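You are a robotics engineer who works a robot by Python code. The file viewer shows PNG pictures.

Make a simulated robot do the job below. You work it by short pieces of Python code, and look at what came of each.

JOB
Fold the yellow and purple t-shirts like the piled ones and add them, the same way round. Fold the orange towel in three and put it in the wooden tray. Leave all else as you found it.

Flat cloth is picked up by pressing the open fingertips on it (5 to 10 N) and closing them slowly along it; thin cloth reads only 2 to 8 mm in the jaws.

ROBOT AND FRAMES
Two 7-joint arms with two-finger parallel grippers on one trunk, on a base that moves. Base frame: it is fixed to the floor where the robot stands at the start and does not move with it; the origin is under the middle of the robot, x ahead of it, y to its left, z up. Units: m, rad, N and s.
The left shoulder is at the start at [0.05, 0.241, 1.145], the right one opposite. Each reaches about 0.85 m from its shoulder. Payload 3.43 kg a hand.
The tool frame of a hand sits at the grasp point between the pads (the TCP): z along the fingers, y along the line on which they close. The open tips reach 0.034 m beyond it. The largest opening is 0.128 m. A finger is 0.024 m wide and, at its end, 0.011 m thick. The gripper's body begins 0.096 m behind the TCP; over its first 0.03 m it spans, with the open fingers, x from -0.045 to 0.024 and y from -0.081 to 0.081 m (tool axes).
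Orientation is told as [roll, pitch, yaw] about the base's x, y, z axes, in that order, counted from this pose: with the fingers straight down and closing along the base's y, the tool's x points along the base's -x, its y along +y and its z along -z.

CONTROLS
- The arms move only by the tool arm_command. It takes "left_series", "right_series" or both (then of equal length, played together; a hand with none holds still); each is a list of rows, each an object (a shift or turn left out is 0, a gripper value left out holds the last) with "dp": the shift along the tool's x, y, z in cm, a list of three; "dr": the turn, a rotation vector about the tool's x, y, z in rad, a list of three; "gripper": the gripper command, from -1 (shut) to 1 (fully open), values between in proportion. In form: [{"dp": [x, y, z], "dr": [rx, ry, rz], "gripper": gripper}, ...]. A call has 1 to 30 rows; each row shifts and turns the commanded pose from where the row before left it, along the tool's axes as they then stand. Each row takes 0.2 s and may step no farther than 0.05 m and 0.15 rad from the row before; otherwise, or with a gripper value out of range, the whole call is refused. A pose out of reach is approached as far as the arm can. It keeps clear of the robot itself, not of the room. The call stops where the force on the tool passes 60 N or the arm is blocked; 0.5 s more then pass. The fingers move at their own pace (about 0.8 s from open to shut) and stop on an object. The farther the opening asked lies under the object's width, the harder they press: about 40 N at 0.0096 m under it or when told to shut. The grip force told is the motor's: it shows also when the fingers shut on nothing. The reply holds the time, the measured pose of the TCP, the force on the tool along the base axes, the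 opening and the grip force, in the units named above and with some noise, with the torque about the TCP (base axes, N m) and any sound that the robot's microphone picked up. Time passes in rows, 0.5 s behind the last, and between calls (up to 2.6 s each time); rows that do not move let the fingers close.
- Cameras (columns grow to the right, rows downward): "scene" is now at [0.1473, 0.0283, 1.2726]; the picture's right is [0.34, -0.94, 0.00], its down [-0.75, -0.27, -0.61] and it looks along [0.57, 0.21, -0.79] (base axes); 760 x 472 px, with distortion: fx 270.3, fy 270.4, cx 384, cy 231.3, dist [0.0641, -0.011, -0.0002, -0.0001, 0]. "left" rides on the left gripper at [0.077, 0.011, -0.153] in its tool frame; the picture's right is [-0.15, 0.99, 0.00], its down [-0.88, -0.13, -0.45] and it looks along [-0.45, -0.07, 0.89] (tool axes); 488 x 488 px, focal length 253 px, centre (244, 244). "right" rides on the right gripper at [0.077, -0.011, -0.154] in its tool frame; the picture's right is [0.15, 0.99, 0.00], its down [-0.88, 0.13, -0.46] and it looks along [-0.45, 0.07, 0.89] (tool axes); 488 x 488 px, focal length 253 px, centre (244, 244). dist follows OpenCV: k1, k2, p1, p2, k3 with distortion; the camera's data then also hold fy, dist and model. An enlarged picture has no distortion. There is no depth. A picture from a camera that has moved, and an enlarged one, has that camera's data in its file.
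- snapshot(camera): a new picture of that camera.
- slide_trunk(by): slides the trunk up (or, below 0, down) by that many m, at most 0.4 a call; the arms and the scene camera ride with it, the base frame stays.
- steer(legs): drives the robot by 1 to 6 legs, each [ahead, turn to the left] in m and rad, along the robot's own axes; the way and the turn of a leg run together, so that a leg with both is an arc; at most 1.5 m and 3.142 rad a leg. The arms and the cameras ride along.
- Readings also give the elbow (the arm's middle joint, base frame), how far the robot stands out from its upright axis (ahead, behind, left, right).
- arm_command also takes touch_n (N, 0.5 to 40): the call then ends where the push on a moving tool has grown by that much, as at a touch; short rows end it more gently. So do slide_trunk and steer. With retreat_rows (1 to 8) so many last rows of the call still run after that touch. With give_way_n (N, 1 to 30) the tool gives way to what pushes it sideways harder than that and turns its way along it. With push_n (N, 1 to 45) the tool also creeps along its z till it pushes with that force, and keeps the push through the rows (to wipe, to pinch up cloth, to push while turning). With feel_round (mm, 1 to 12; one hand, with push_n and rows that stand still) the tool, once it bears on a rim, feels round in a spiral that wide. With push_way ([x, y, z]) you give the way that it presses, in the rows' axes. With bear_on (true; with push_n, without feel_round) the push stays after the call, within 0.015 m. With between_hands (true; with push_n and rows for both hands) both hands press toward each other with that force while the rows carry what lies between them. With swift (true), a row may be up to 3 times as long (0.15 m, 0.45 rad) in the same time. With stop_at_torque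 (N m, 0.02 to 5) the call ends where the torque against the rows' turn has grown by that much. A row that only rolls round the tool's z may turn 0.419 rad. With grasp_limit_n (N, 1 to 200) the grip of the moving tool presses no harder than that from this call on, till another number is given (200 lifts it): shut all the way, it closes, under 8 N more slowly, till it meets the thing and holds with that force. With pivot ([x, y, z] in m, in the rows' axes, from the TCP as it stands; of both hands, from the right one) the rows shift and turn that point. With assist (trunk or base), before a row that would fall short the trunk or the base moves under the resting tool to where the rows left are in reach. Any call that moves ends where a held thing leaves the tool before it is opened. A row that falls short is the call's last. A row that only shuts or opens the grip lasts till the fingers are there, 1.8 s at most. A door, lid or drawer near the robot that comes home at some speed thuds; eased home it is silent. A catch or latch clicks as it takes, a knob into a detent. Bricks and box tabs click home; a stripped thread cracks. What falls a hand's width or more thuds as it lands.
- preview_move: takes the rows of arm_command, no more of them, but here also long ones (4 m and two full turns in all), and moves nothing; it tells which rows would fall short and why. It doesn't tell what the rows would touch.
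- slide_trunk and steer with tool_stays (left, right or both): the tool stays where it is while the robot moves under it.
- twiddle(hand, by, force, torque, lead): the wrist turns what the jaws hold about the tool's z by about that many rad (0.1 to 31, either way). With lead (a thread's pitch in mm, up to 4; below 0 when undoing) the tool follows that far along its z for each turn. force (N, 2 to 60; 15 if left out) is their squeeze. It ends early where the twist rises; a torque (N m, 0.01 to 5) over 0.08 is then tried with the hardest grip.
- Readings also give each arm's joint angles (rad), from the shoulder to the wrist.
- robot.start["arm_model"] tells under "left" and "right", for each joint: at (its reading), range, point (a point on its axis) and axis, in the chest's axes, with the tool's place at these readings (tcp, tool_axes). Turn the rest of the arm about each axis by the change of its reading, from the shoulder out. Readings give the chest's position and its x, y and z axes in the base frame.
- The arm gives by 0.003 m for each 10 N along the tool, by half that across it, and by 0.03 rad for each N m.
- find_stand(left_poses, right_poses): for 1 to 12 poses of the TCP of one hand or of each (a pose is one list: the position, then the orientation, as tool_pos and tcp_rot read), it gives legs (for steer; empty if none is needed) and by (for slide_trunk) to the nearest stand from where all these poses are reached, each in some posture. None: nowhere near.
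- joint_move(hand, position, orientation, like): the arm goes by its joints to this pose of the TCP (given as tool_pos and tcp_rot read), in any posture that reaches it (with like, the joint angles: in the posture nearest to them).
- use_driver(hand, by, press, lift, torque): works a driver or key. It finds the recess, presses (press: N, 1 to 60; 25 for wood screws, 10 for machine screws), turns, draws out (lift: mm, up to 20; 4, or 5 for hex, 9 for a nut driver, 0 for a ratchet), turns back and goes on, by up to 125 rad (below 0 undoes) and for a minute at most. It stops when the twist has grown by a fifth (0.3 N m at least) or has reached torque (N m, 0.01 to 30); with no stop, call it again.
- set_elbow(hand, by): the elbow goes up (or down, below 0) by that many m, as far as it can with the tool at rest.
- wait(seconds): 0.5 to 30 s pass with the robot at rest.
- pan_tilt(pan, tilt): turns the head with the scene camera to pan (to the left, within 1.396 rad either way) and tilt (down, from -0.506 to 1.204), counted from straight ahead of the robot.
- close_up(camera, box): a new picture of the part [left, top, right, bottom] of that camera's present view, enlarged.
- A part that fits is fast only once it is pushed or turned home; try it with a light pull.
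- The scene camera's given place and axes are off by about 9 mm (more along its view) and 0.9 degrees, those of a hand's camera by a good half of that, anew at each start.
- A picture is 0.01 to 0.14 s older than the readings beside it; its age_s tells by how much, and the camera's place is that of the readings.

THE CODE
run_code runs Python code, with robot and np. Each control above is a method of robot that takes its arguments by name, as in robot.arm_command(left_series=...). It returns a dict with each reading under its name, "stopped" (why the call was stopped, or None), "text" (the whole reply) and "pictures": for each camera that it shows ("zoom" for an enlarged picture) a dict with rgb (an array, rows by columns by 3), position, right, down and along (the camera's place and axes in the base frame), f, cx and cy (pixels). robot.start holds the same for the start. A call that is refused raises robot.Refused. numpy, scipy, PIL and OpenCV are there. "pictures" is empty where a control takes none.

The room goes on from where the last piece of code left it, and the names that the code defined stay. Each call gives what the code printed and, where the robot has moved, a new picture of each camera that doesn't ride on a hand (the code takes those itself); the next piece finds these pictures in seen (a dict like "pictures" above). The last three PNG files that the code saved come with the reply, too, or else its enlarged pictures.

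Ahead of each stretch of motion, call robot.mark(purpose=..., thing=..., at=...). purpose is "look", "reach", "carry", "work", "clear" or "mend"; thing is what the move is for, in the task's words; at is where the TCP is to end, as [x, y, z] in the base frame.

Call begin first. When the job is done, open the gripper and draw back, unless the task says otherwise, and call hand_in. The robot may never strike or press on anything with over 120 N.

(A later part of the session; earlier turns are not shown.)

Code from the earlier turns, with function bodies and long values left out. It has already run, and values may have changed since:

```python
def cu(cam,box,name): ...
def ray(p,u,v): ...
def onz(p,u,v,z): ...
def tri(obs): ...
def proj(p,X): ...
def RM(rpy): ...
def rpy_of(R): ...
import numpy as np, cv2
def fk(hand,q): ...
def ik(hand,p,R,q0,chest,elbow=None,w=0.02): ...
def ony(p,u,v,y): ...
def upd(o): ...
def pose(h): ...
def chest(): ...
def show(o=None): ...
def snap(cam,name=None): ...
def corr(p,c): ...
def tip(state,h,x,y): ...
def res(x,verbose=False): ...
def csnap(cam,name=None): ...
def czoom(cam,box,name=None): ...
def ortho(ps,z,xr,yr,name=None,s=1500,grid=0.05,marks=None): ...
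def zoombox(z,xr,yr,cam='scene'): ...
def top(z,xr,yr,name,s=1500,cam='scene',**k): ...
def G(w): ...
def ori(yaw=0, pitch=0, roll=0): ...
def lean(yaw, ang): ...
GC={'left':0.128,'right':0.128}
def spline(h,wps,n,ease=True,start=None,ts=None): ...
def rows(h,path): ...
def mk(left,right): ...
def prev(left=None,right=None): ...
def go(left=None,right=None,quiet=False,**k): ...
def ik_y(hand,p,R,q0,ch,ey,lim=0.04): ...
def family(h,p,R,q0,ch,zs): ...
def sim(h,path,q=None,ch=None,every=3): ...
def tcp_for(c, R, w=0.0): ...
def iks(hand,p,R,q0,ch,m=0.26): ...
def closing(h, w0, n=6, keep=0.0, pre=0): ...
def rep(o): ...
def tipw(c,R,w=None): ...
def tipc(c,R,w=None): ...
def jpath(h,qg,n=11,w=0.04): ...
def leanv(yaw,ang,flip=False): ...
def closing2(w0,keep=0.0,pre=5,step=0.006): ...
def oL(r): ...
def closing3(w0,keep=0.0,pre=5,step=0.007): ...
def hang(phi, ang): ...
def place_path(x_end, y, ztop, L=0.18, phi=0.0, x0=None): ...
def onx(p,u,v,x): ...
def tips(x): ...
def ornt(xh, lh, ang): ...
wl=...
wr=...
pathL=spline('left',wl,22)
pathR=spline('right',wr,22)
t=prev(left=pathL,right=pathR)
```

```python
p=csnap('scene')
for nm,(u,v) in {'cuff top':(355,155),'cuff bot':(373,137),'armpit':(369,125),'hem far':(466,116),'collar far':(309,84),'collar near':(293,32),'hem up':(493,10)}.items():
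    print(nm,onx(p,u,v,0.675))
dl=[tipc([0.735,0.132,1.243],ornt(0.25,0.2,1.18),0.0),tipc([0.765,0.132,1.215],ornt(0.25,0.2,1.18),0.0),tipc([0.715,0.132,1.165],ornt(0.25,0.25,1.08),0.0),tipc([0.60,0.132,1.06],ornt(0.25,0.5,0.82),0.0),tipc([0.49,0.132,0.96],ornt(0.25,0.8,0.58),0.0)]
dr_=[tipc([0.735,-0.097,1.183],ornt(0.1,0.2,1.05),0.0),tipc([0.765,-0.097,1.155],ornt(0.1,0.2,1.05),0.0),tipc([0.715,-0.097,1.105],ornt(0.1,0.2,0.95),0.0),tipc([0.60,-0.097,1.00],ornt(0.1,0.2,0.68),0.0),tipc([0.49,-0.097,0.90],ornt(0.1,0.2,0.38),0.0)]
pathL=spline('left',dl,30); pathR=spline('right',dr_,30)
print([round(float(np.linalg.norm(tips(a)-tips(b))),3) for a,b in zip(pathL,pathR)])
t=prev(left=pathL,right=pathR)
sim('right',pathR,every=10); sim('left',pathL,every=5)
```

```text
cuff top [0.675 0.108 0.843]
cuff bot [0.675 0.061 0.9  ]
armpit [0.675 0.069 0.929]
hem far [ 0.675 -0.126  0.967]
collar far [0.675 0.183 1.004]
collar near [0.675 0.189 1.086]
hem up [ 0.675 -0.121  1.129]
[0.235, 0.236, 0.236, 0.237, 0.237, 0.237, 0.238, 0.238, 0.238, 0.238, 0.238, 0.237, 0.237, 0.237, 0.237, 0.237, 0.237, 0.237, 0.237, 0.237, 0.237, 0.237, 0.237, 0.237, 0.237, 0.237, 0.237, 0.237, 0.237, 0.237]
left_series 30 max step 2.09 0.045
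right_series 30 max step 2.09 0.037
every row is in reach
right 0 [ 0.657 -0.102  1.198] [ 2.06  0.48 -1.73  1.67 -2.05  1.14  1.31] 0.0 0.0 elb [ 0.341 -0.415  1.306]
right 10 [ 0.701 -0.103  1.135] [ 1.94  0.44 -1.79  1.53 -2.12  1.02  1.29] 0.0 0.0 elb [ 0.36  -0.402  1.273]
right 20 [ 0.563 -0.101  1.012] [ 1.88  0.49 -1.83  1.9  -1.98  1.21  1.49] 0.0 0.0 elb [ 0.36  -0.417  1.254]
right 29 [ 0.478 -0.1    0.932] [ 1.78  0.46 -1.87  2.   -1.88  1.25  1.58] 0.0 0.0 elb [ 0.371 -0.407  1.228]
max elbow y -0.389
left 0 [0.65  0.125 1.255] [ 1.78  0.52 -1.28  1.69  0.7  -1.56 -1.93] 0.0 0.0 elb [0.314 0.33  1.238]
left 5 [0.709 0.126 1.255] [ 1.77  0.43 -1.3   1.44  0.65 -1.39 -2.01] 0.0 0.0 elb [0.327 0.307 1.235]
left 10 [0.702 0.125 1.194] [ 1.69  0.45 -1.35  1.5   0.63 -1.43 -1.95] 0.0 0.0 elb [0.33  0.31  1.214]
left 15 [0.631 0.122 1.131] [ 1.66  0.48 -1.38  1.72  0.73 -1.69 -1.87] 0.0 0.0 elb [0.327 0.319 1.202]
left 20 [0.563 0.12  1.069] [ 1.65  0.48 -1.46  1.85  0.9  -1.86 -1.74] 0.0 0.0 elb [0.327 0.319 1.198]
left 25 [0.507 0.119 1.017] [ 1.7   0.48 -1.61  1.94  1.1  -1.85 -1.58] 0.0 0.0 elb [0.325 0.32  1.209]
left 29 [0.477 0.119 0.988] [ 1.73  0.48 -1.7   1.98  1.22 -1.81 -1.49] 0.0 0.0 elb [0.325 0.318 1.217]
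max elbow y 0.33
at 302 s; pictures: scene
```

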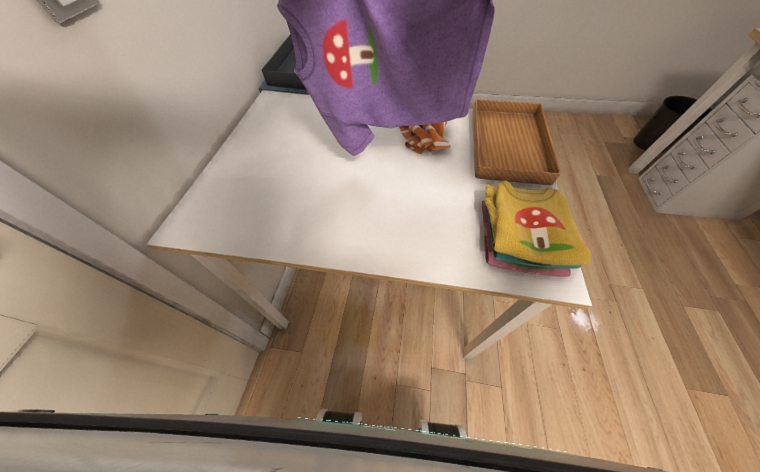

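```python
z2=czoom('right',[0,120,260,380],'z2.png')
z=czoom('scene',[270,0,510,170],'z.png')
```

```text
at 302 s; pictures: z2.png, z.png
```

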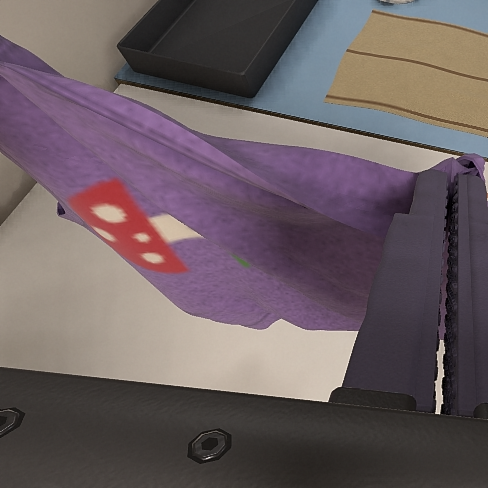

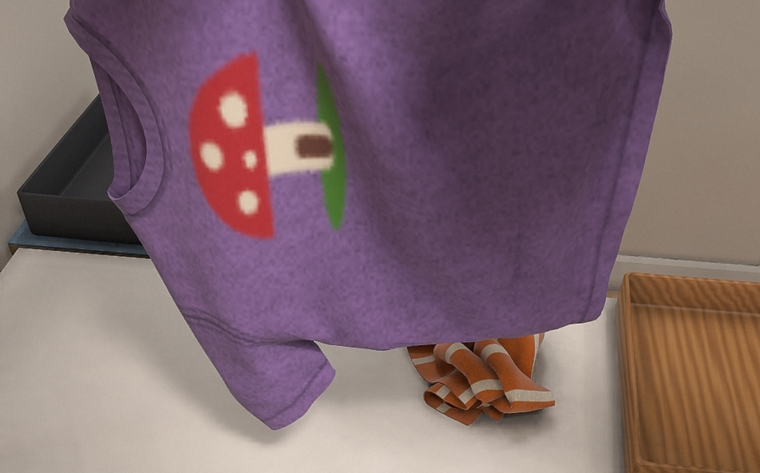

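```python
print('cap low',tri([(z,273,238),(z2,187,272)]))
print('cap up',tri([(z,255,52),(z2,118,179)]))
print('armpit',tri([(z,318,342),(z2,281,319)]))
print('cuff bot',tri([(z,335,375),(z2,265,328)]))
print('collar far',tri([(z,108,196),(z2,60,213)]))
```

```text
cap low (array([0.676, 0.099, 1.005]), [np.float64(0.001607785608010429), np.float64(0.0016077856080103914)])
cap up (array([0.688, 0.102, 1.105]), [np.float64(0.0009090834906883714), np.float64(0.0009090834906886252)])
armpit (array([0.684, 0.064, 0.918]), [np.float64(0.009432107524947041), np.float64(0.009432107524947003)])
cuff bot (array([0.673, 0.063, 0.905]), [np.float64(0.005796647822216357), np.float64(0.005796647822216417)])
collar far (array([0.696, 0.216, 1.011]), [np.float64(0.0014269815155192479), np.float64(0.0014269815155193012)])
at 302 s; pictures: none, as the robot has not moved
```

```python
dl=[tipc([0.725,0.132,1.228],ornt(0.25,0.2,1.15),0.0),tipc([0.755,0.132,1.185],ornt(0.25,0.2,1.12),0.0),tipc([0.705,0.132,1.140],ornt(0.25,0.25,1.02),0.0),tipc([0.59,0.132,1.040],ornt(0.25,0.5,0.78),0.0),tipc([0.465,0.132,0.935],ornt(0.25,0.9,0.50),0.0)]
dr_=[tipc([0.725,-0.097,1.168],ornt(0.1,0.2,1.02),0.0),tipc([0.755,-0.097,1.125],ornt(0.1,0.2,1.0),0.0),tipc([0.705,-0.097,1.080],ornt(0.1,0.2,0.9),0.0),tipc([0.59,-0.097,0.980],ornt(0.1,0.2,0.62),0.0),tipc([0.465,-0.097,0.875],ornt(0.1,0.2,0.25),0.0)]
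pathL=spline('left',dl,30); pathR=spline('right',dr_,30)
t=prev(left=pathL,right=pathR)
sim('left',pathL,every=10)
if 'every row' in t:
    robot.mark(purpose='work',thing='purple t-shirt, lay it flat, print down',at=dr_[-1][0].tolist())
    o=go(left=pathL,right=pathR)
    pr=csnap('right','r.png'); pl=csnap('left','l.png')
    top(0.785,(0.38,0.92),(-0.24,0.34),'t.png',s=1700,grid=0.05)
```

```text
left_series 30 max step 2.15 0.044
right_series 30 max step 2.13 0.043
every row is in reach
left 0 [0.65  0.125 1.254] [ 1.78  0.52 -1.28  1.68  0.7  -1.56 -1.93] 0.0 0.0 elb [0.314 0.33  1.238]
left 10 [0.69  0.125 1.168] [ 1.67  0.46 -1.35  1.54  0.67 -1.46 -1.94] 0.0 0.0 elb [0.328 0.316 1.205]
left 20 [0.545 0.12  1.044] [ 1.62  0.49 -1.47  1.89  0.94 -1.86 -1.7 ] 0.0 0.0 elb [0.325 0.324 1.19 ]
left 29 [0.455 0.119 0.965] [ 1.69  0.49 -1.7   2.    1.27 -1.8  -1.48] 0.0 0.0 elb [0.324 0.323 1.204]
max elbow y 0.33
["left joints allow a turn about the tool's z of: [1.571, -4.538]", "right joints allow a turn about the tool's z of: [1.571, -4.538]"]
t 308.0 stopped: None
left [0.4545, 0.1211, 0.9663] [-0.323, 0.388, -2.967] F [1.1, 0.2, -0.5] w 0.0035 gf 27.7 elb [0.322, 0.322, 1.224] q [1.763, 0.489, -1.78, 2.005, 1.314, -1.74, -1.475]
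right [0.4564, -0.0981, 0.9082] [-0.03, 0.244, -3.044] F [0.5, -1.0, 0.1] w 0.0027 gf 40.2 elb [0.375, -0.399, 1.218] q [1.742, 0.433, -1.881, 1.955, -1.765, 1.244, 1.525]
base [0.0186, -0.0651, 0.059] chest [0.017, -0.067, 1.1746] out [0.49, 0.28, 0.43, 0.42]
at 308 s; pictures: scene, r.png, l.png, t.png
```

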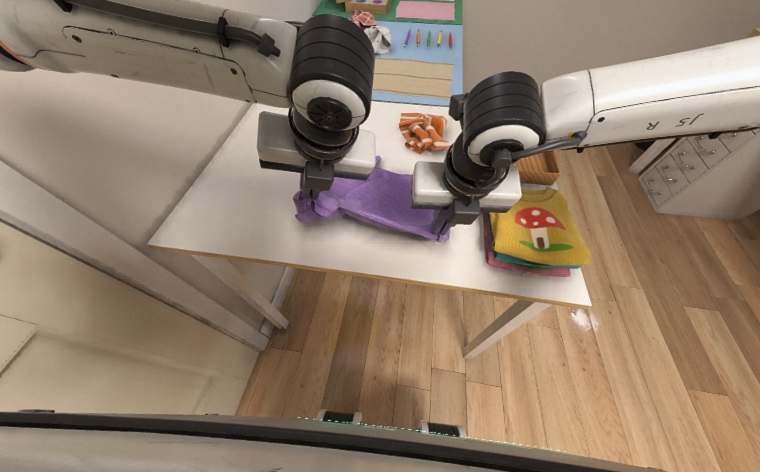

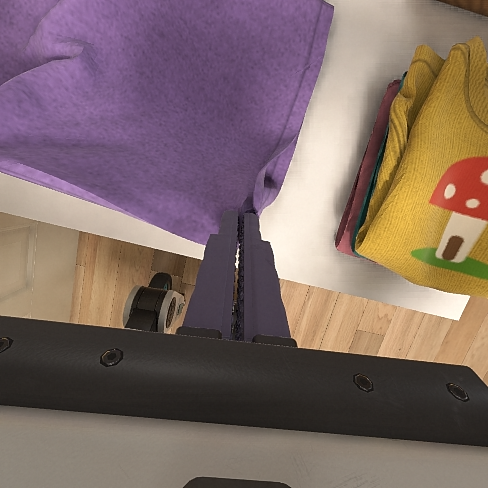

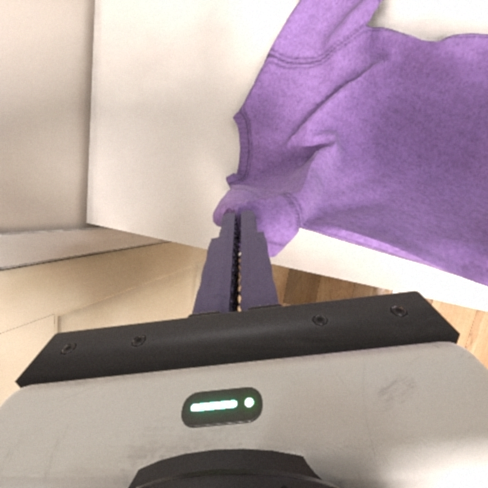

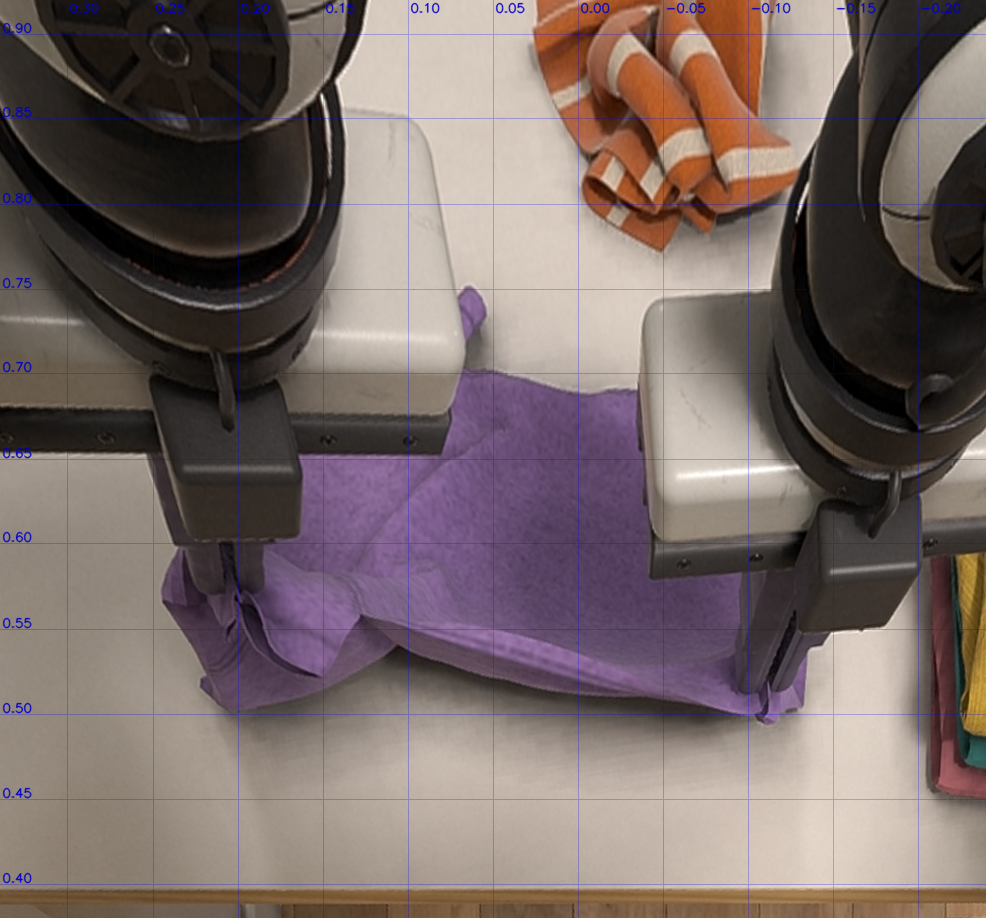

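```python
ortho([pl],0.785,(0.38,0.85),(-0.2,0.32),'ol.png',s=1800,grid=0.05)
ortho([pr],0.785,(0.38,0.85),(-0.2,0.32),'or.png',s=1800,grid=0.05)
z=czoom('left',[190,0,450,260],'z.png')
```

```text
at 308 s; pictures: ol.png, or.png, z.png
```

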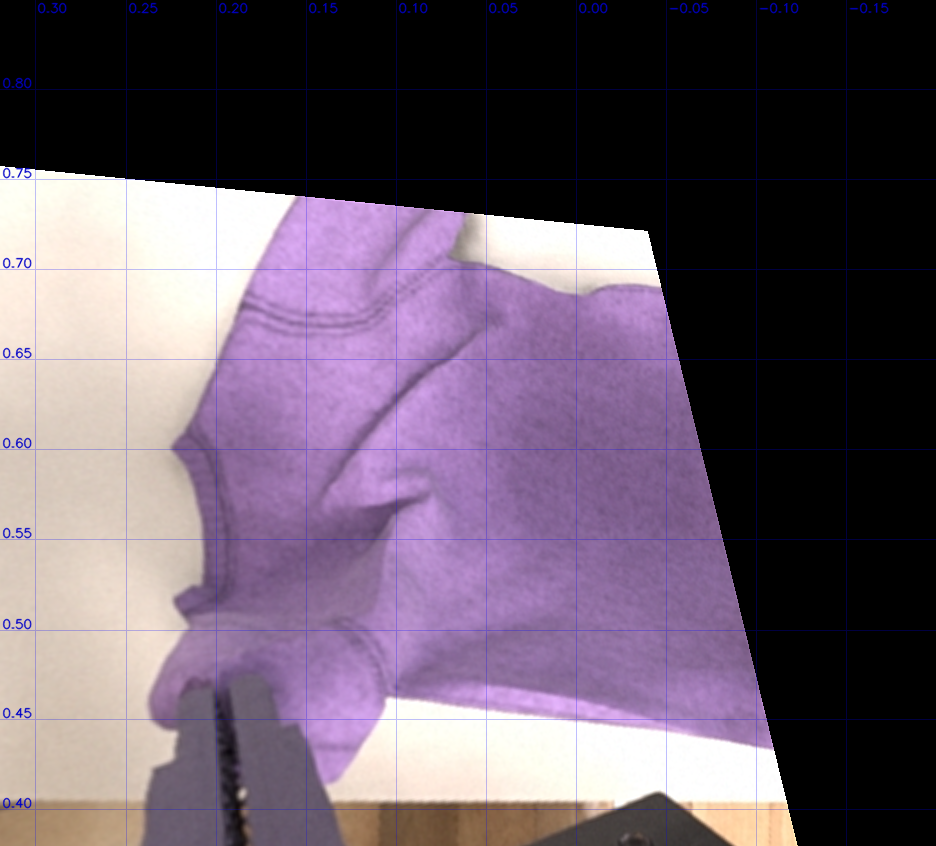

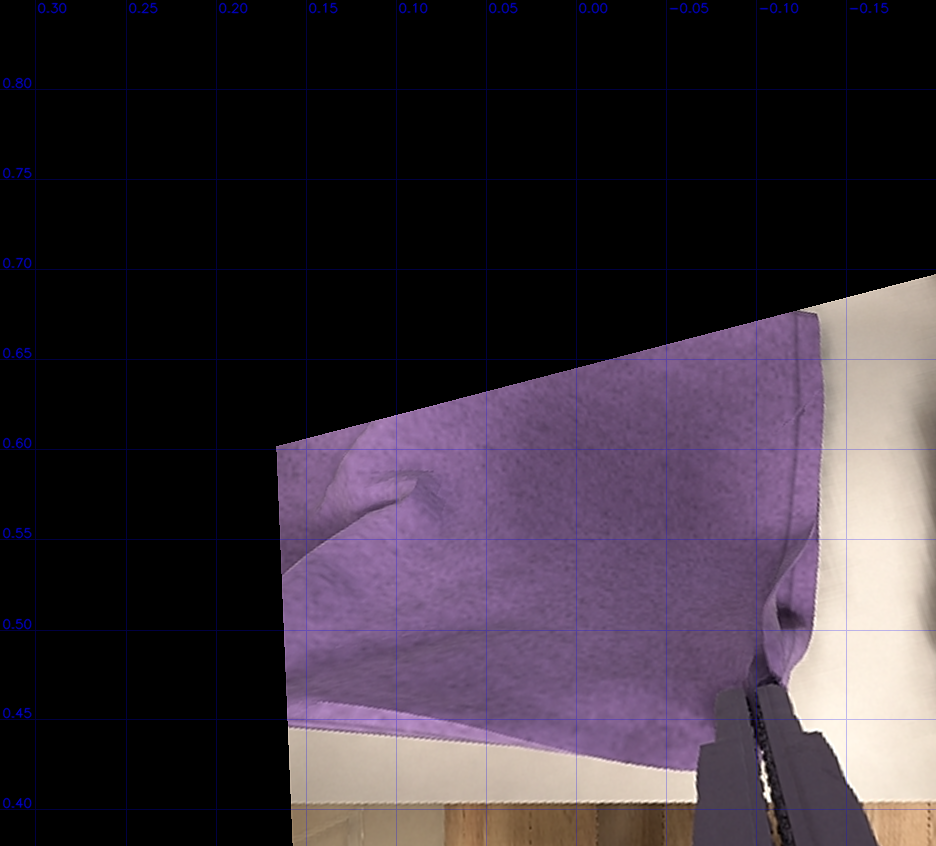

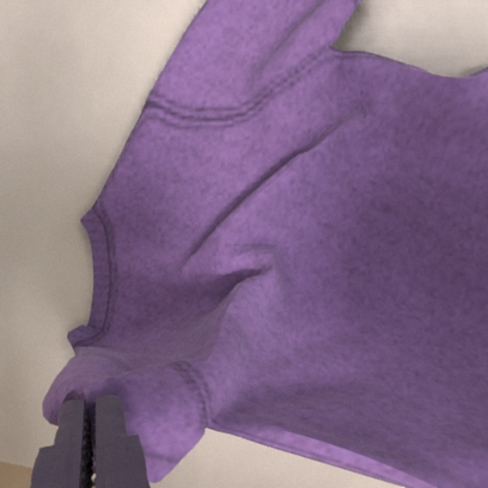

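```python
fl=[tipc([0.462,0.138,0.905],ornt(0.25,0.9,0.40),0.0),tipc([0.505,0.136,0.892],ornt(0.15,1.1,0.25),0.0),tipc([0.548,0.130,0.858],ornt(0.05,1.6,0.15),0.0),tipc([0.568,0.126,0.826],ornt(0.0,2.2,0.15),0.0)]
fr=[tipc([0.440,-0.099,0.842],ornt(0.05,0.1,0.05),0.0),tipc([0.455,-0.100,0.838],ornt(0.0,0.0,-0.15),0.0),tipc([0.475,-0.102,0.828],ornt(-0.03,0.0,-0.33),0.0),tipc([0.487,-0.103,0.814],ornt(-0.05,0.0,-0.45),0.0)]
pathL=spline('left',fl,16); pathR=spline('right',fr,16)
print([round(float(np.linalg.norm(tips(a)-tips(b))),3) for a,b in zip(pathL,pathR)])
t=prev(left=pathL,right=pathR)
sim('left',pathL,every=5); sim('right',pathR,every=5)
if 'every row' in t:
    robot.mark(purpose='work',thing='purple t-shirt, fold the near side in',at=fr[-1][0].tolist())
    o=go(left=pathL,right=pathR)
    pr=csnap('right'); pl=csnap('left')
    ortho([pl],0.79,(0.38,0.85),(-0.2,0.32),'ol.png',s=1600,grid=0.05)
    ortho([pr],0.79,(0.38,0.85),(-0.2,0.32),'or.png',s=1600,grid=0.05)
    top(0.79,(0.38,0.85),(-0.2,0.32),'t.png',s=1700,grid=0.05)
```

```text
[0.239, 0.241, 0.242, 0.243, 0.245, 0.247, 0.248, 0.248, 0.248, 0.247, 0.246, 0.245, 0.245, 0.244, 0.244, 0.243]
left_series 16 max step 1.53 0.048
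right_series 16 max step 0.87 0.056
every row is in reach
left 0 [0.454 0.123 0.958] [ 1.75  0.51 -1.78  2.    1.31 -1.72 -1.48] 0.0 0.0 elb [0.32  0.327 1.219]
left 5 [0.476 0.128 0.93 ] [ 1.68  0.55 -1.77  1.85  1.37 -1.6  -1.71] 0.0 0.0 elb [0.315 0.339 1.2  ]
left 10 [0.54  0.126 0.899] [ 1.59  0.43 -1.73  1.39  1.5  -1.54 -2.17] 0.0 0.0 elb [0.334 0.306 1.176]
left 15 [0.571 0.122 0.86 ] [ 1.49  0.28 -1.72  1.02  1.56 -1.53 -2.46] 0.0 0.0 elb [0.349 0.262 1.148]
max elbow y 0.342
right 0 [ 0.452 -0.098  0.902] [ 1.73  0.43 -1.88  1.94 -1.75  1.25  1.52] 0.0 0.0 elb [ 0.376 -0.397  1.215]
right 5 [ 0.44  -0.099  0.875] [ 1.65  0.38 -1.87  1.78 -1.56  1.29  1.41] 0.0 0.0 elb [ 0.382 -0.384  1.192]
right 10 [ 0.476 -0.101  0.866] [ 1.55  0.28 -1.8   1.33 -1.3   1.45  1.09] 0.0 0.0 elb [ 0.389 -0.354  1.164]
right 15 [ 0.502 -0.103  0.845] [ 1.45  0.11 -1.79  0.85 -1.19  1.63  0.83] 0.0 0.0 elb [ 0.39  -0.3    1.131]
max elbow y -0.3
["left joints allow a turn about the tool's z of: [0.524, -5.411]", "right joints allow a turn about the tool's z of: [2.269, -3.84]"]
t 312.5 stopped: None
left [0.5707, 0.1226, 0.8589] [-0.126, -0.089, -3.128] F [-0.1, -0.3, 0.7] w 0.0035 gf 27.3 elb [0.349, 0.263, 1.145] q [1.482, 0.281, -1.703, 1.016, 1.541, -1.539, -2.452]
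right [0.5009, -0.1031, 0.8451] [0.023, -0.445, 3.086] F [-1.0, 0.3, -1.1] w 0.0027 gf 40.4 elb [0.39, -0.302, 1.133] q [1.449, 0.117, -1.789, 0.867, -1.19, 1.628, 0.838]
base [0.0186, -0.0651, 0.059] chest [0.0171, -0.0671, 1.1746] out [0.68, 0.28, 0.38, 0.33]
at 313 s; pictures: scene, ol.png, or.png, t.png
```

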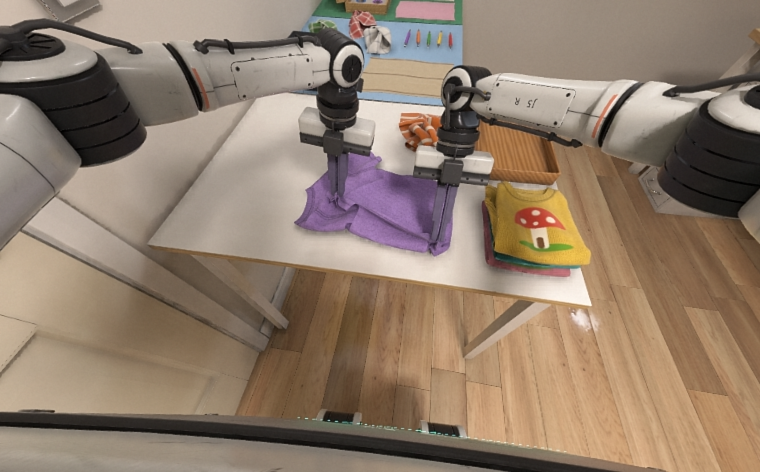

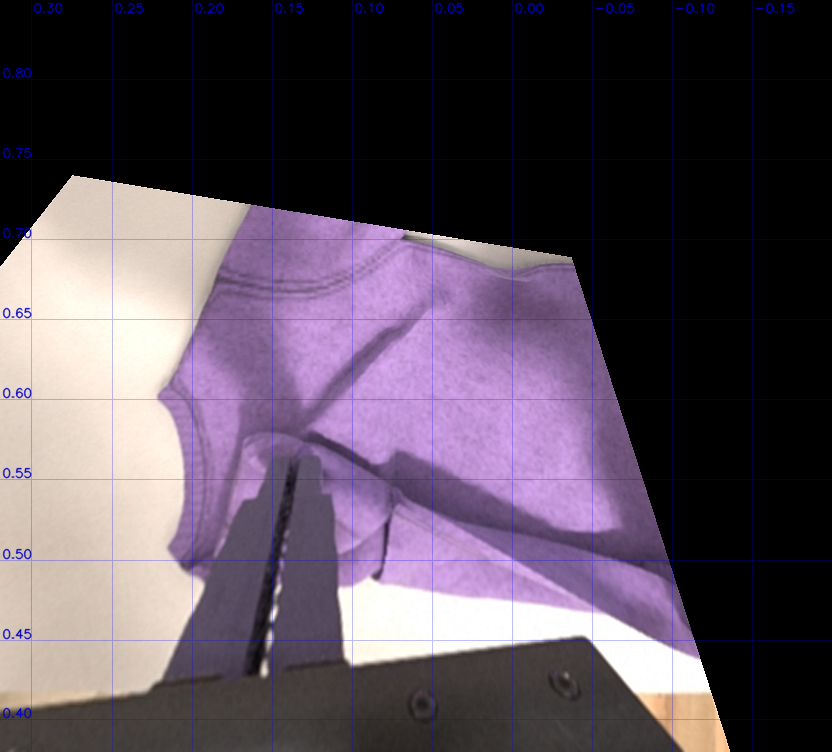

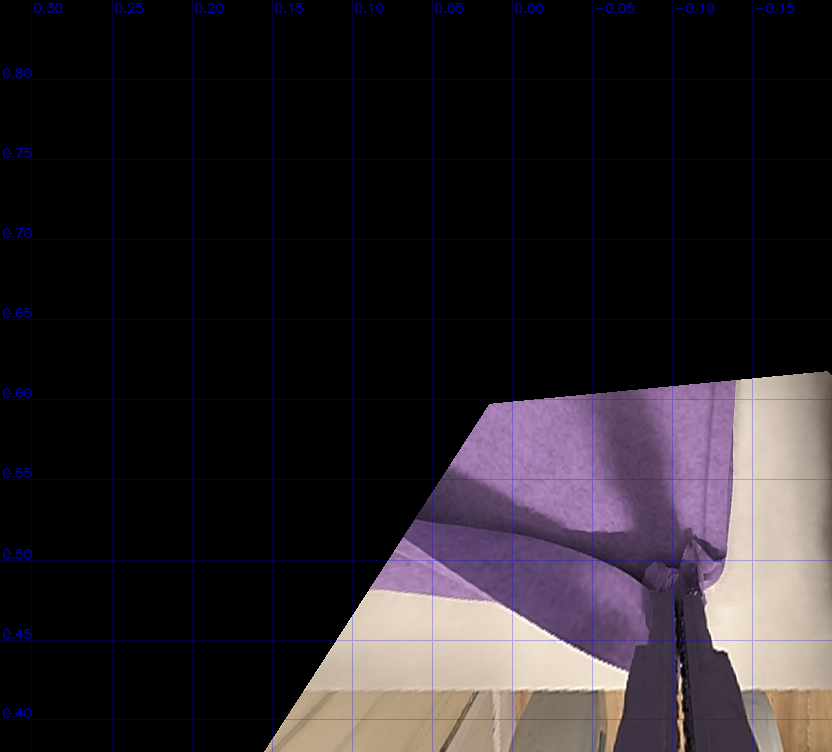

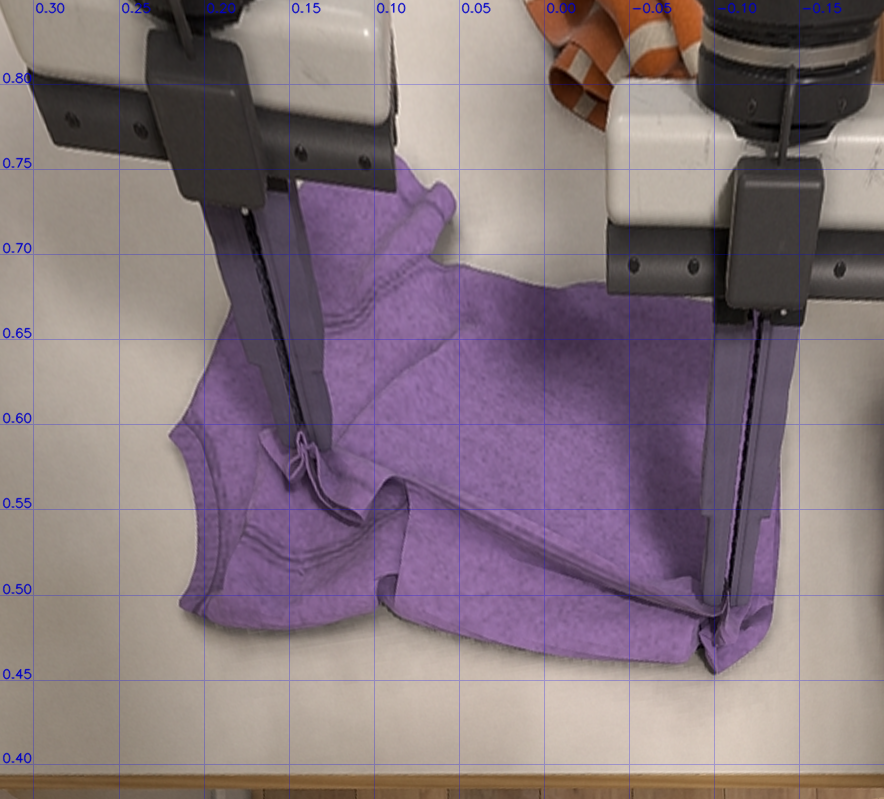

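```python
z=czoom('scene',[285,160,465,272],'z.png')
z2=czoom('right',[60,60,340,340],'z2.png')
z3=czoom('left',[150,100,410,360],'z3.png')
```

```text
at 313 s; pictures: z.png, z2.png, z3.png
```

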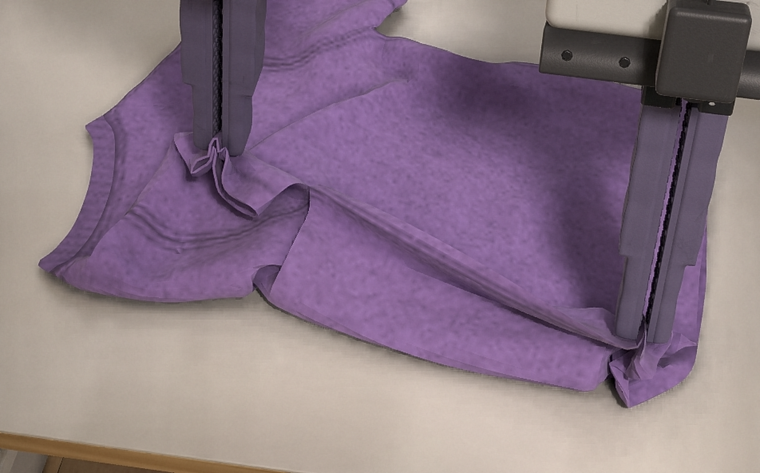

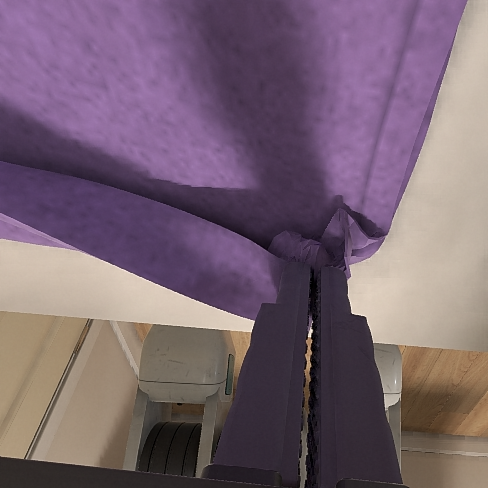

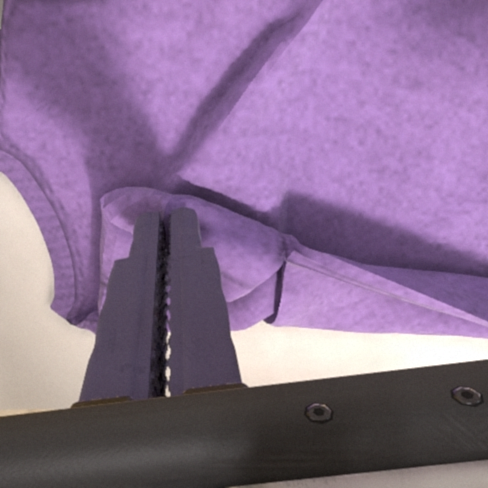

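```python
l1=tipc([0.586,0.126,0.810],ornt(0.0,2.2,0.15),0.0)
r1=tipc([0.499,-0.104,0.804],ornt(-0.05,0.0,-0.42),0.0)
pl_=spline('left',[l1],4)+[(l1[0],l1[1],0.03)]*3
pr_=spline('right',[r1],4)+[(r1[0],r1[1],0.03)]*3
wl=[tipc([0.605,0.122,0.806],ornt(0.0,1.0,0.12),0.03),tipc([0.635,0.118,0.812],ornt(0.0,0.2,0.25),0.03),tipc([0.68,0.12,0.85],ornt(-0.1,0.0,0.42),0.036),tipc([0.74,0.12,0.85],ornt(-0.25,-0.1,0.55),0.036)]
wr=[tipc([0.515,-0.104,0.800],ornt(-0.05,0.0,-0.28),0.03),tipc([0.545,-0.104,0.806],ornt(-0.05,0.0,-0.08),0.03),tipc([0.595,-0.104,0.84],ornt(-0.05,0.0,0.2),0.036),tipc([0.66,-0.104,0.835],ornt(-0.05,-0.05,0.40),0.036)]
a=spline('left',wl,17,start=l1[:2]); pathL=pl_+[(r[0],r[1],max(r[2],0.03)) for r in a]
a=spline('right',wr,17,start=r1[:2]); pathR=pr_+[(r[0],r[1],max(r[2],0.03)) for r in a]
t=prev(left=pathL,right=pathR)
sim('left',pathL,every=6)
print([np.round(tips(r),3).tolist() for r in pathR[6:14]])
if 'every row' in t:
    robot.mark(purpose='reach',thing='purple t-shirt, far cuff and far hem corner',at=wr[-1][0].tolist())
    o=go(left=pathL,right=pathR)
    pr=csnap('right'); pl=csnap('left')
    ortho([pl],0.785,(0.55,0.9),(-0.1,0.3),'ol.png',s=1800,grid=0.05)
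    ortho([pr],0.785,(0.5,0.85),(-0.25,0.15),'or.png',s=1800,grid=0.05)
    top(0.79,(0.38,0.85),(-0.2,0.32),'t.png',s=1700,grid=0.05)
```

```text
left_series 24 max step 1.67 0.054
right_series 24 max step 1.32 0.06
every row is in reach
left 0 [0.574 0.122 0.856] [ 1.48  0.27 -1.7   0.98  1.54 -1.54 -2.47] 0.0 0.0 elb [0.35  0.258 1.143]
left 6 [0.589 0.122 0.844] [ 1.45  0.21 -1.71  0.85  1.54 -1.51 -2.55] 0.0 0.0 elb [0.354 0.24  1.135]
left 12 [0.612 0.117 0.841] [ 1.46  0.33 -1.72  1.1   1.4  -1.3  -2.39] 0.0 0.0 elb [0.344 0.276 1.138]
left 18 [0.668 0.12  0.881] [ 1.49  0.41 -1.71  1.19  1.25 -1.08 -2.42] 0.0 0.0 elb [0.336 0.3   1.149]
left 23 [0.722 0.122 0.879] [ 1.45  0.34 -1.69  0.98  1.25 -0.91 -2.67] 0.0 0.0 elb [0.343 0.28  1.137]
max elbow y 0.3
[[0.499, -0.104, 0.804], [0.502, -0.104, 0.803], [0.506, -0.104, 0.801], [0.511, -0.104, 0.8], [0.517, -0.104, 0.8], [0.524, -0.104, 0.801], [0.533, -0.104, 0.802], [0.542, -0.104, 0.805]]
["left joints allow a turn about the tool's z of: [0.349, -6.283]", "right joints allow a turn about the tool's z of: [1.745, -4.189]"]
t 318.3 stopped: None
left [0.7227, 0.1206, 0.8795] [-0.087, 0.546, 2.866] F [0.2, 0.3, 0.5] w 0.0345 gf 0.0 elb [0.343, 0.28, 1.139] q [1.463, 0.339, -1.703, 0.979, 1.267, -0.895, -2.672]
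right [0.6474, -0.1029, 0.865] [0.002, 0.401, 3.095] F [-1.1, 0.5, -0.6] w 0.0357 gf 0.0 elb [0.392, -0.33, 1.18] q [1.616, 0.204, -1.969, 1.21, -1.787, 1.065, 1.243]
base [0.0186, -0.0651, 0.059] chest [0.0171, -0.067, 1.174] out [0.75, 0.28, 0.39, 0.36]
at 318 s; pictures: scene, ol.png, or.png, t.png
```

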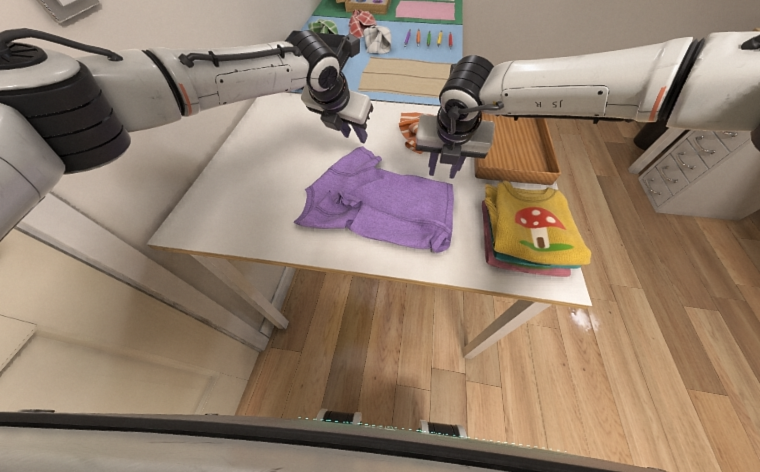

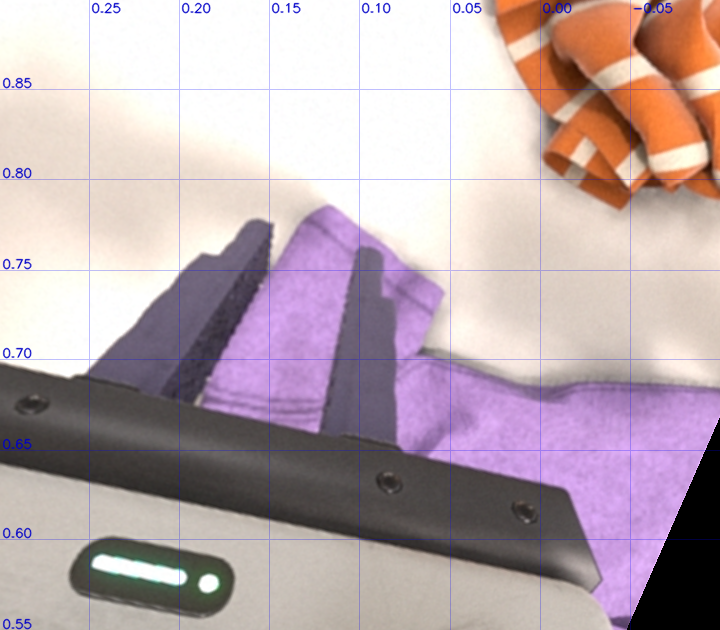

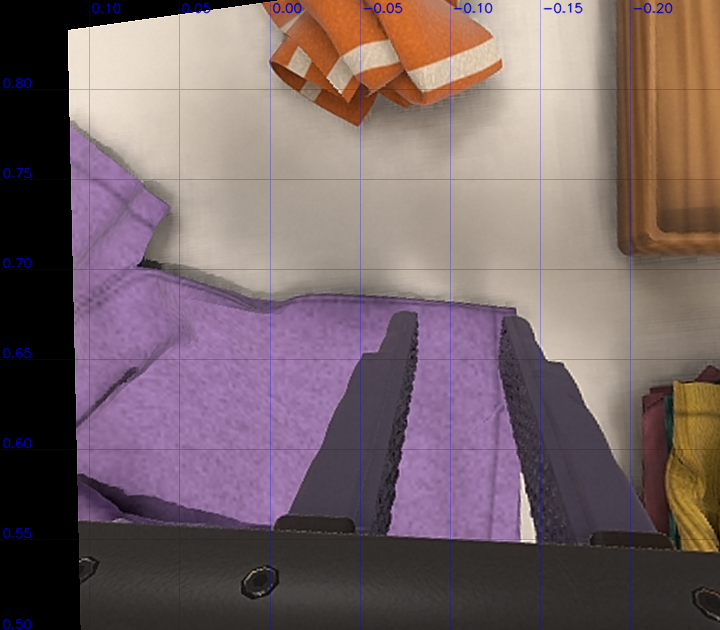

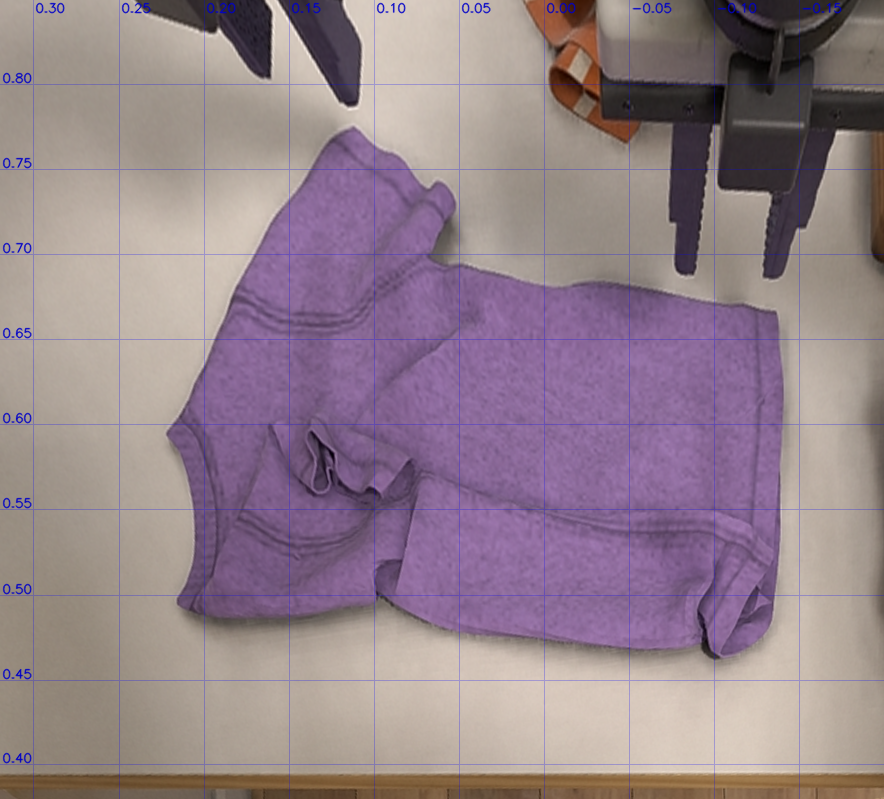

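```python
RLc=ornt(-0.35,-0.35,0.52); RRh=ornt(-0.06,-0.06,0.48)
cl=tipw([0.752,0.104,0.791],RLc,0.036); cr=tipw([0.665,-0.105,0.791],RRh,0.036)
pathL=spline('left',[cl],6); pathR=spline('right',[cr],6)
cl0=tipw([0.752,0.104,0.781],RLc,0.036); cr0=tipw([0.665,-0.105,0.781],RRh,0.036)
t=prev(left=spline('left',[cl0],6),right=spline('right',[cr0],6))
print(tips(cl0),tips(cr0))
fl=[tipc([0.745,0.100,0.83],ornt(-0.3,-0.25,0.55),0.0),tipc([0.67,0.104,0.885],ornt(-0.1,0.1,0.62),0.0),tipc([0.59,0.11,0.875],ornt(0.1,0.3,0.68),0.0),tipc([0.54,0.115,0.83],ornt(0.2,0.4,0.72),0.0)]
fr=[tipc([0.668,-0.105,0.80],ornt(-0.06,-0.06,0.52),0.0),tipc([0.64,-0.105,0.825],ornt(-0.06,0.0,0.65),0.0),tipc([0.608,-0.104,0.822],ornt(-0.06,0.05,0.78),0.0),tipc([0.588,-0.103,0.808],ornt(-0.06,0.1,0.88),0.0)]
fL=spline('left',fl,20,start=cl0[:2]); fR=spline('right',fr,20,start=cr0[:2])
print([round(float(np.linalg.norm(tips(a)-tips(b))),3) for a,b in zip(fL,fR)])
sim('left',spline('left',[cl0],6)+fL,every=5); sim('right',spline('right',[cr0],6)+fR,every=5)
```

```text
left_series 6 max step 1.4 0.029
right_series 6 max step 1.02 0.016
left hand would fall short: row 5, 6 (row 5: joint 7 at its end (1 is at the shoulder); short by 0.011 m and 0.017 rad; another posture of the arm reaches the last pose; with assist the robot looks for a place from which the rows are in reach)
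[0.762 0.1   0.787] [ 0.676 -0.106  0.787]
[0.223, 0.222, 0.222, 0.222, 0.221, 0.221, 0.22, 0.22, 0.22, 0.22, 0.219, 0.219, 0.22, 0.221, 0.222, 0.222, 0.222, 0.223, 0.224, 0.224]
left 0 [0.725 0.119 0.872] [ 1.44  0.32 -1.69  0.94  1.29 -0.88 -2.72] 0.0 0.0 elb [0.344 0.275 1.134]
left 4 [0.743 0.108 0.824] [ 1.39  0.19 -1.8   0.66  1.57 -0.74 -3.  ] 0.004 0.029 elb [0.351 0.236 1.114]
left 5 [0.746 0.106 0.816] [ 1.38  0.18 -1.81  0.65  1.57 -0.71 -3.  ] 0.007 0.049 elb [0.351 0.233 1.11 ]
left 6 [0.744 0.106 0.825] [ 1.39  0.19 -1.79  0.66  1.57 -0.73 -3.  ] 0.004 0.031 elb [0.351 0.236 1.114]
left 10 [0.72  0.104 0.869] [ 1.52  0.31 -1.87  0.97  1.42 -0.78 -2.67] 0.0 0.0 elb [0.347 0.272 1.151]
left 15 [0.646 0.102 0.913] [ 1.68  0.44 -1.96  1.51  1.05 -1.02 -1.98] 0.0 0.0 elb [0.331 0.31  1.199]
left 20 [0.562 0.104 0.899] [ 1.67  0.48 -2.    1.86  0.84 -1.3  -1.49] 0.0 0.0 elb [0.327 0.32  1.195]
left 25 [0.519 0.106 0.856] [ 1.57  0.44 -2.05  1.94  0.7  -1.43 -1.25] 0.0 0.0 elb [0.332 0.312 1.166]
max elbow y 0.32
right 0 [ 0.649 -0.103  0.859] [ 1.61  0.2  -1.98  1.21 -1.8   1.05  1.25] 0.0 0.0 elb [ 0.392 -0.329  1.177]
right 5 [ 0.66  -0.105  0.817] [ 1.53  0.17 -2.03  1.15 -1.93  0.95  1.35] 0.0 0.0 elb [ 0.392 -0.32   1.152]
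right 10 [ 0.644 -0.104  0.837] [ 1.59  0.22 -2.06  1.34 -2.06  0.98  1.53] 0.0 0.0 elb [ 0.391 -0.336  1.17 ]
right 15 [ 0.612 -0.105  0.852] [ 1.62  0.3  -2.08  1.61 -2.32  1.05  1.81] 0.0 0.0 elb [ 0.388 -0.36   1.179]
right 20 [ 0.579 -0.105  0.844] [ 1.57  0.34 -2.12  1.79 -2.6   1.15  2.04] 0.0 0.0 elb [ 0.385 -0.372  1.164]
right 25 [ 0.562 -0.106  0.83 ] [ 1.56  0.31 -2.22  1.85 -2.77  1.19  2.23] 0.0 0.0 elb [ 0.386 -0.366  1.157]
max elbow y -0.32
at 318 s; pictures: scene
```

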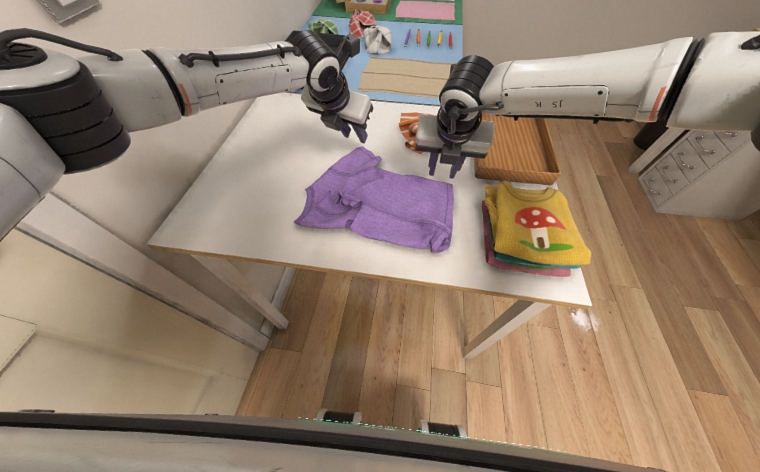

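```python
RLc=ornt(-0.08,-0.08,0.51); RRh=ornt(-0.06,-0.06,0.50)
cl=tipw([0.751,0.105,0.791],RLc,0.036); cr=tipw([0.665,-0.105,0.791],RRh,0.036)
pathL=spline('left',[cl],6); pathR=spline('right',[cr],6)
cl0=tipw([0.751,0.105,0.779],RLc,0.036); cr0=tipw([0.665,-0.105,0.779],RRh,0.036)
t=prev(left=spline('left',[cl0],6),right=spline('right',[cr0],6))
sim('left',spline('left',[cl0],6),every=6)
if 'every row' in t:
    robot.mark(purpose='reach',thing='purple t-shirt, far cuff and far hem corner',at=cr0[0].tolist())
    o=go(left=pathL,right=pathR,quiet=True)
    R=pose('right')[1]
    o=robot.arm_command(left_series=closing2(0.036,0.0,pre=6),right_series=closing2(0.036,0.0,pre=6),push_n=7.5,push_way=(R.T@[0,0,-1]).tolist()); GC['right']=0.0; GC['left']=0.0
    upd(o); show()
    pr=csnap('right','r.png'); pl=csnap('left','l.png')
    z=czoom('scene',[285,120,485,270],'z.png')
```

```text
left_series 6 max step 1.43 0.035
right_series 6 max step 1.06 0.02
every row is in reach
left 0 [0.725 0.119 0.872] [ 1.45  0.32 -1.7   0.94  1.27 -0.89 -2.67] 0.0 0.0 elb [0.345 0.273 1.134]
left 5 [0.745 0.105 0.815] [ 1.33  0.08 -1.65  0.49  1.35 -0.83 -2.76] 0.0 0.0 elb [0.352 0.2   1.098]
max elbow y 0.273
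left [0.745, 0.1051, 0.8177] [0.003, 0.518, 3.06] F [-0.1, 0.7, 8.3] w 0.003 gf 41.1 elb [0.352, 0.201, 1.097] q [1.325, 0.082, -1.625, 0.499, 1.332, -0.829, -2.766]
right [0.6597, -0.1047, 0.8181] [-0.002, 0.51, 3.077] F [0.9, 0.4, 6.1] w 0.0045 gf 5.0 elb [0.391, -0.321, 1.151] q [1.524, 0.175, -2.032, 1.173, -1.983, 0.955, 1.393]
base [0.0186, -0.0651, 0.059] chest [0.0154, -0.0672, 1.1739] out [0.76, 0.28, 0.31, 0.35]
at 338 s; pictures: scene, r.png, l.png, z.png
```

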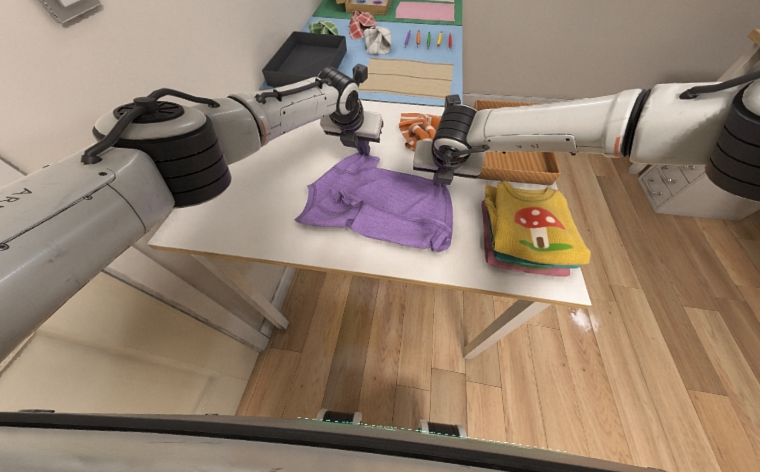

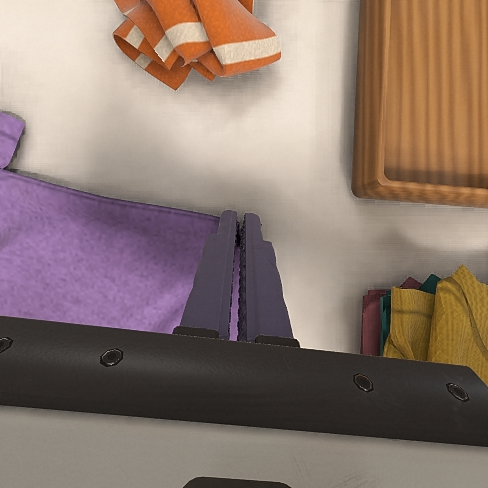

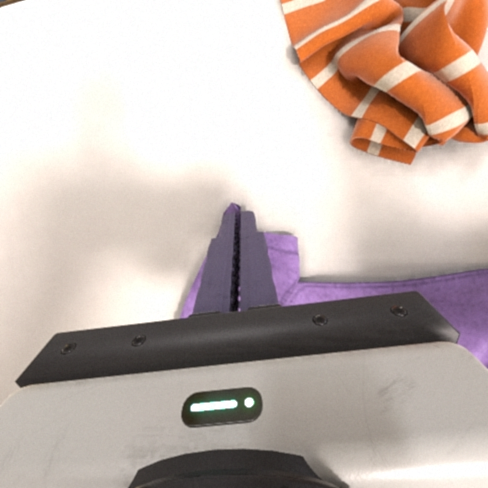

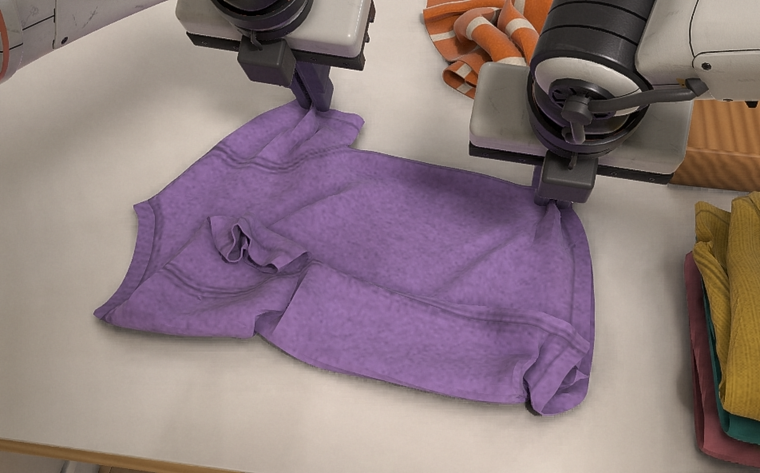

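```python
fl=[tipc([0.745,0.104,0.83],ornt(-0.05,-0.05,0.55),0.0),tipc([0.67,0.108,0.888],ornt(0.0,0.1,0.62),0.0),tipc([0.595,0.113,0.878],ornt(0.1,0.3,0.68),0.0),tipc([0.552,0.118,0.838],ornt(0.15,0.35,0.74),0.0)]
fr=[tipc([0.669,-0.105,0.805],ornt(-0.06,-0.06,0.53),0.0),tipc([0.645,-0.105,0.832],ornt(-0.06,0.0,0.62),0.0),tipc([0.614,-0.104,0.830],ornt(-0.06,0.05,0.72),0.0),tipc([0.596,-0.103,0.817],ornt(-0.06,0.1,0.80),0.0)]
pathL=spline('left',fl,20); pathR=spline('right',fr,20)
t=prev(left=pathL,right=pathR)
if 'every row' in t:
    robot.mark(purpose='work',thing='purple t-shirt, fold the far side in',at=fl[-1][0].tolist())
    o=go(left=pathL,right=pathR)
    pr=csnap('right'); pl=csnap('left')
    ortho([pl],0.795,(0.40,0.75),(-0.1,0.3),'ol.png',s=1800,grid=0.05)
    ortho([pr],0.795,(0.40,0.75),(-0.25,0.15),'or.png',s=1800,grid=0.05)
    z=czoom('scene',[285,140,485,270],'z.png')
```

```text
left_series 20 max step 1.84 0.033
right_series 20 max step 0.76 0.022
every row is in reach
["left joints allow a turn about the tool's z of: [2.094, -5.585]", "right joints allow a turn about the tool's z of: [1.396, -5.411]"]
t 342.0 stopped: None
left [0.5302, 0.1103, 0.8592] [-0.183, 0.716, -3.058] F [1.0, -0.1, -0.6] w 0.003 gf 40.1 elb [0.318, 0.331, 1.133] q [1.445, 0.52, -1.899, 1.936, 0.599, -1.464, -1.417]
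right [0.5714, -0.1062, 0.8356] [-0.154, 0.772, 3.016] F [0.9, 2.7, -0.2] w 0.0043 gf 4.7 elb [0.383, -0.379, 1.157] q [1.546, 0.36, -2.114, 1.805, -2.621, 1.136, 2.054]
base [0.0186, -0.0651, 0.059] chest [0.017, -0.067, 1.1746] out [0.58, 0.28, 0.44, 0.4]
at 342 s; pictures: scene, ol.png, or.png, z.png
```

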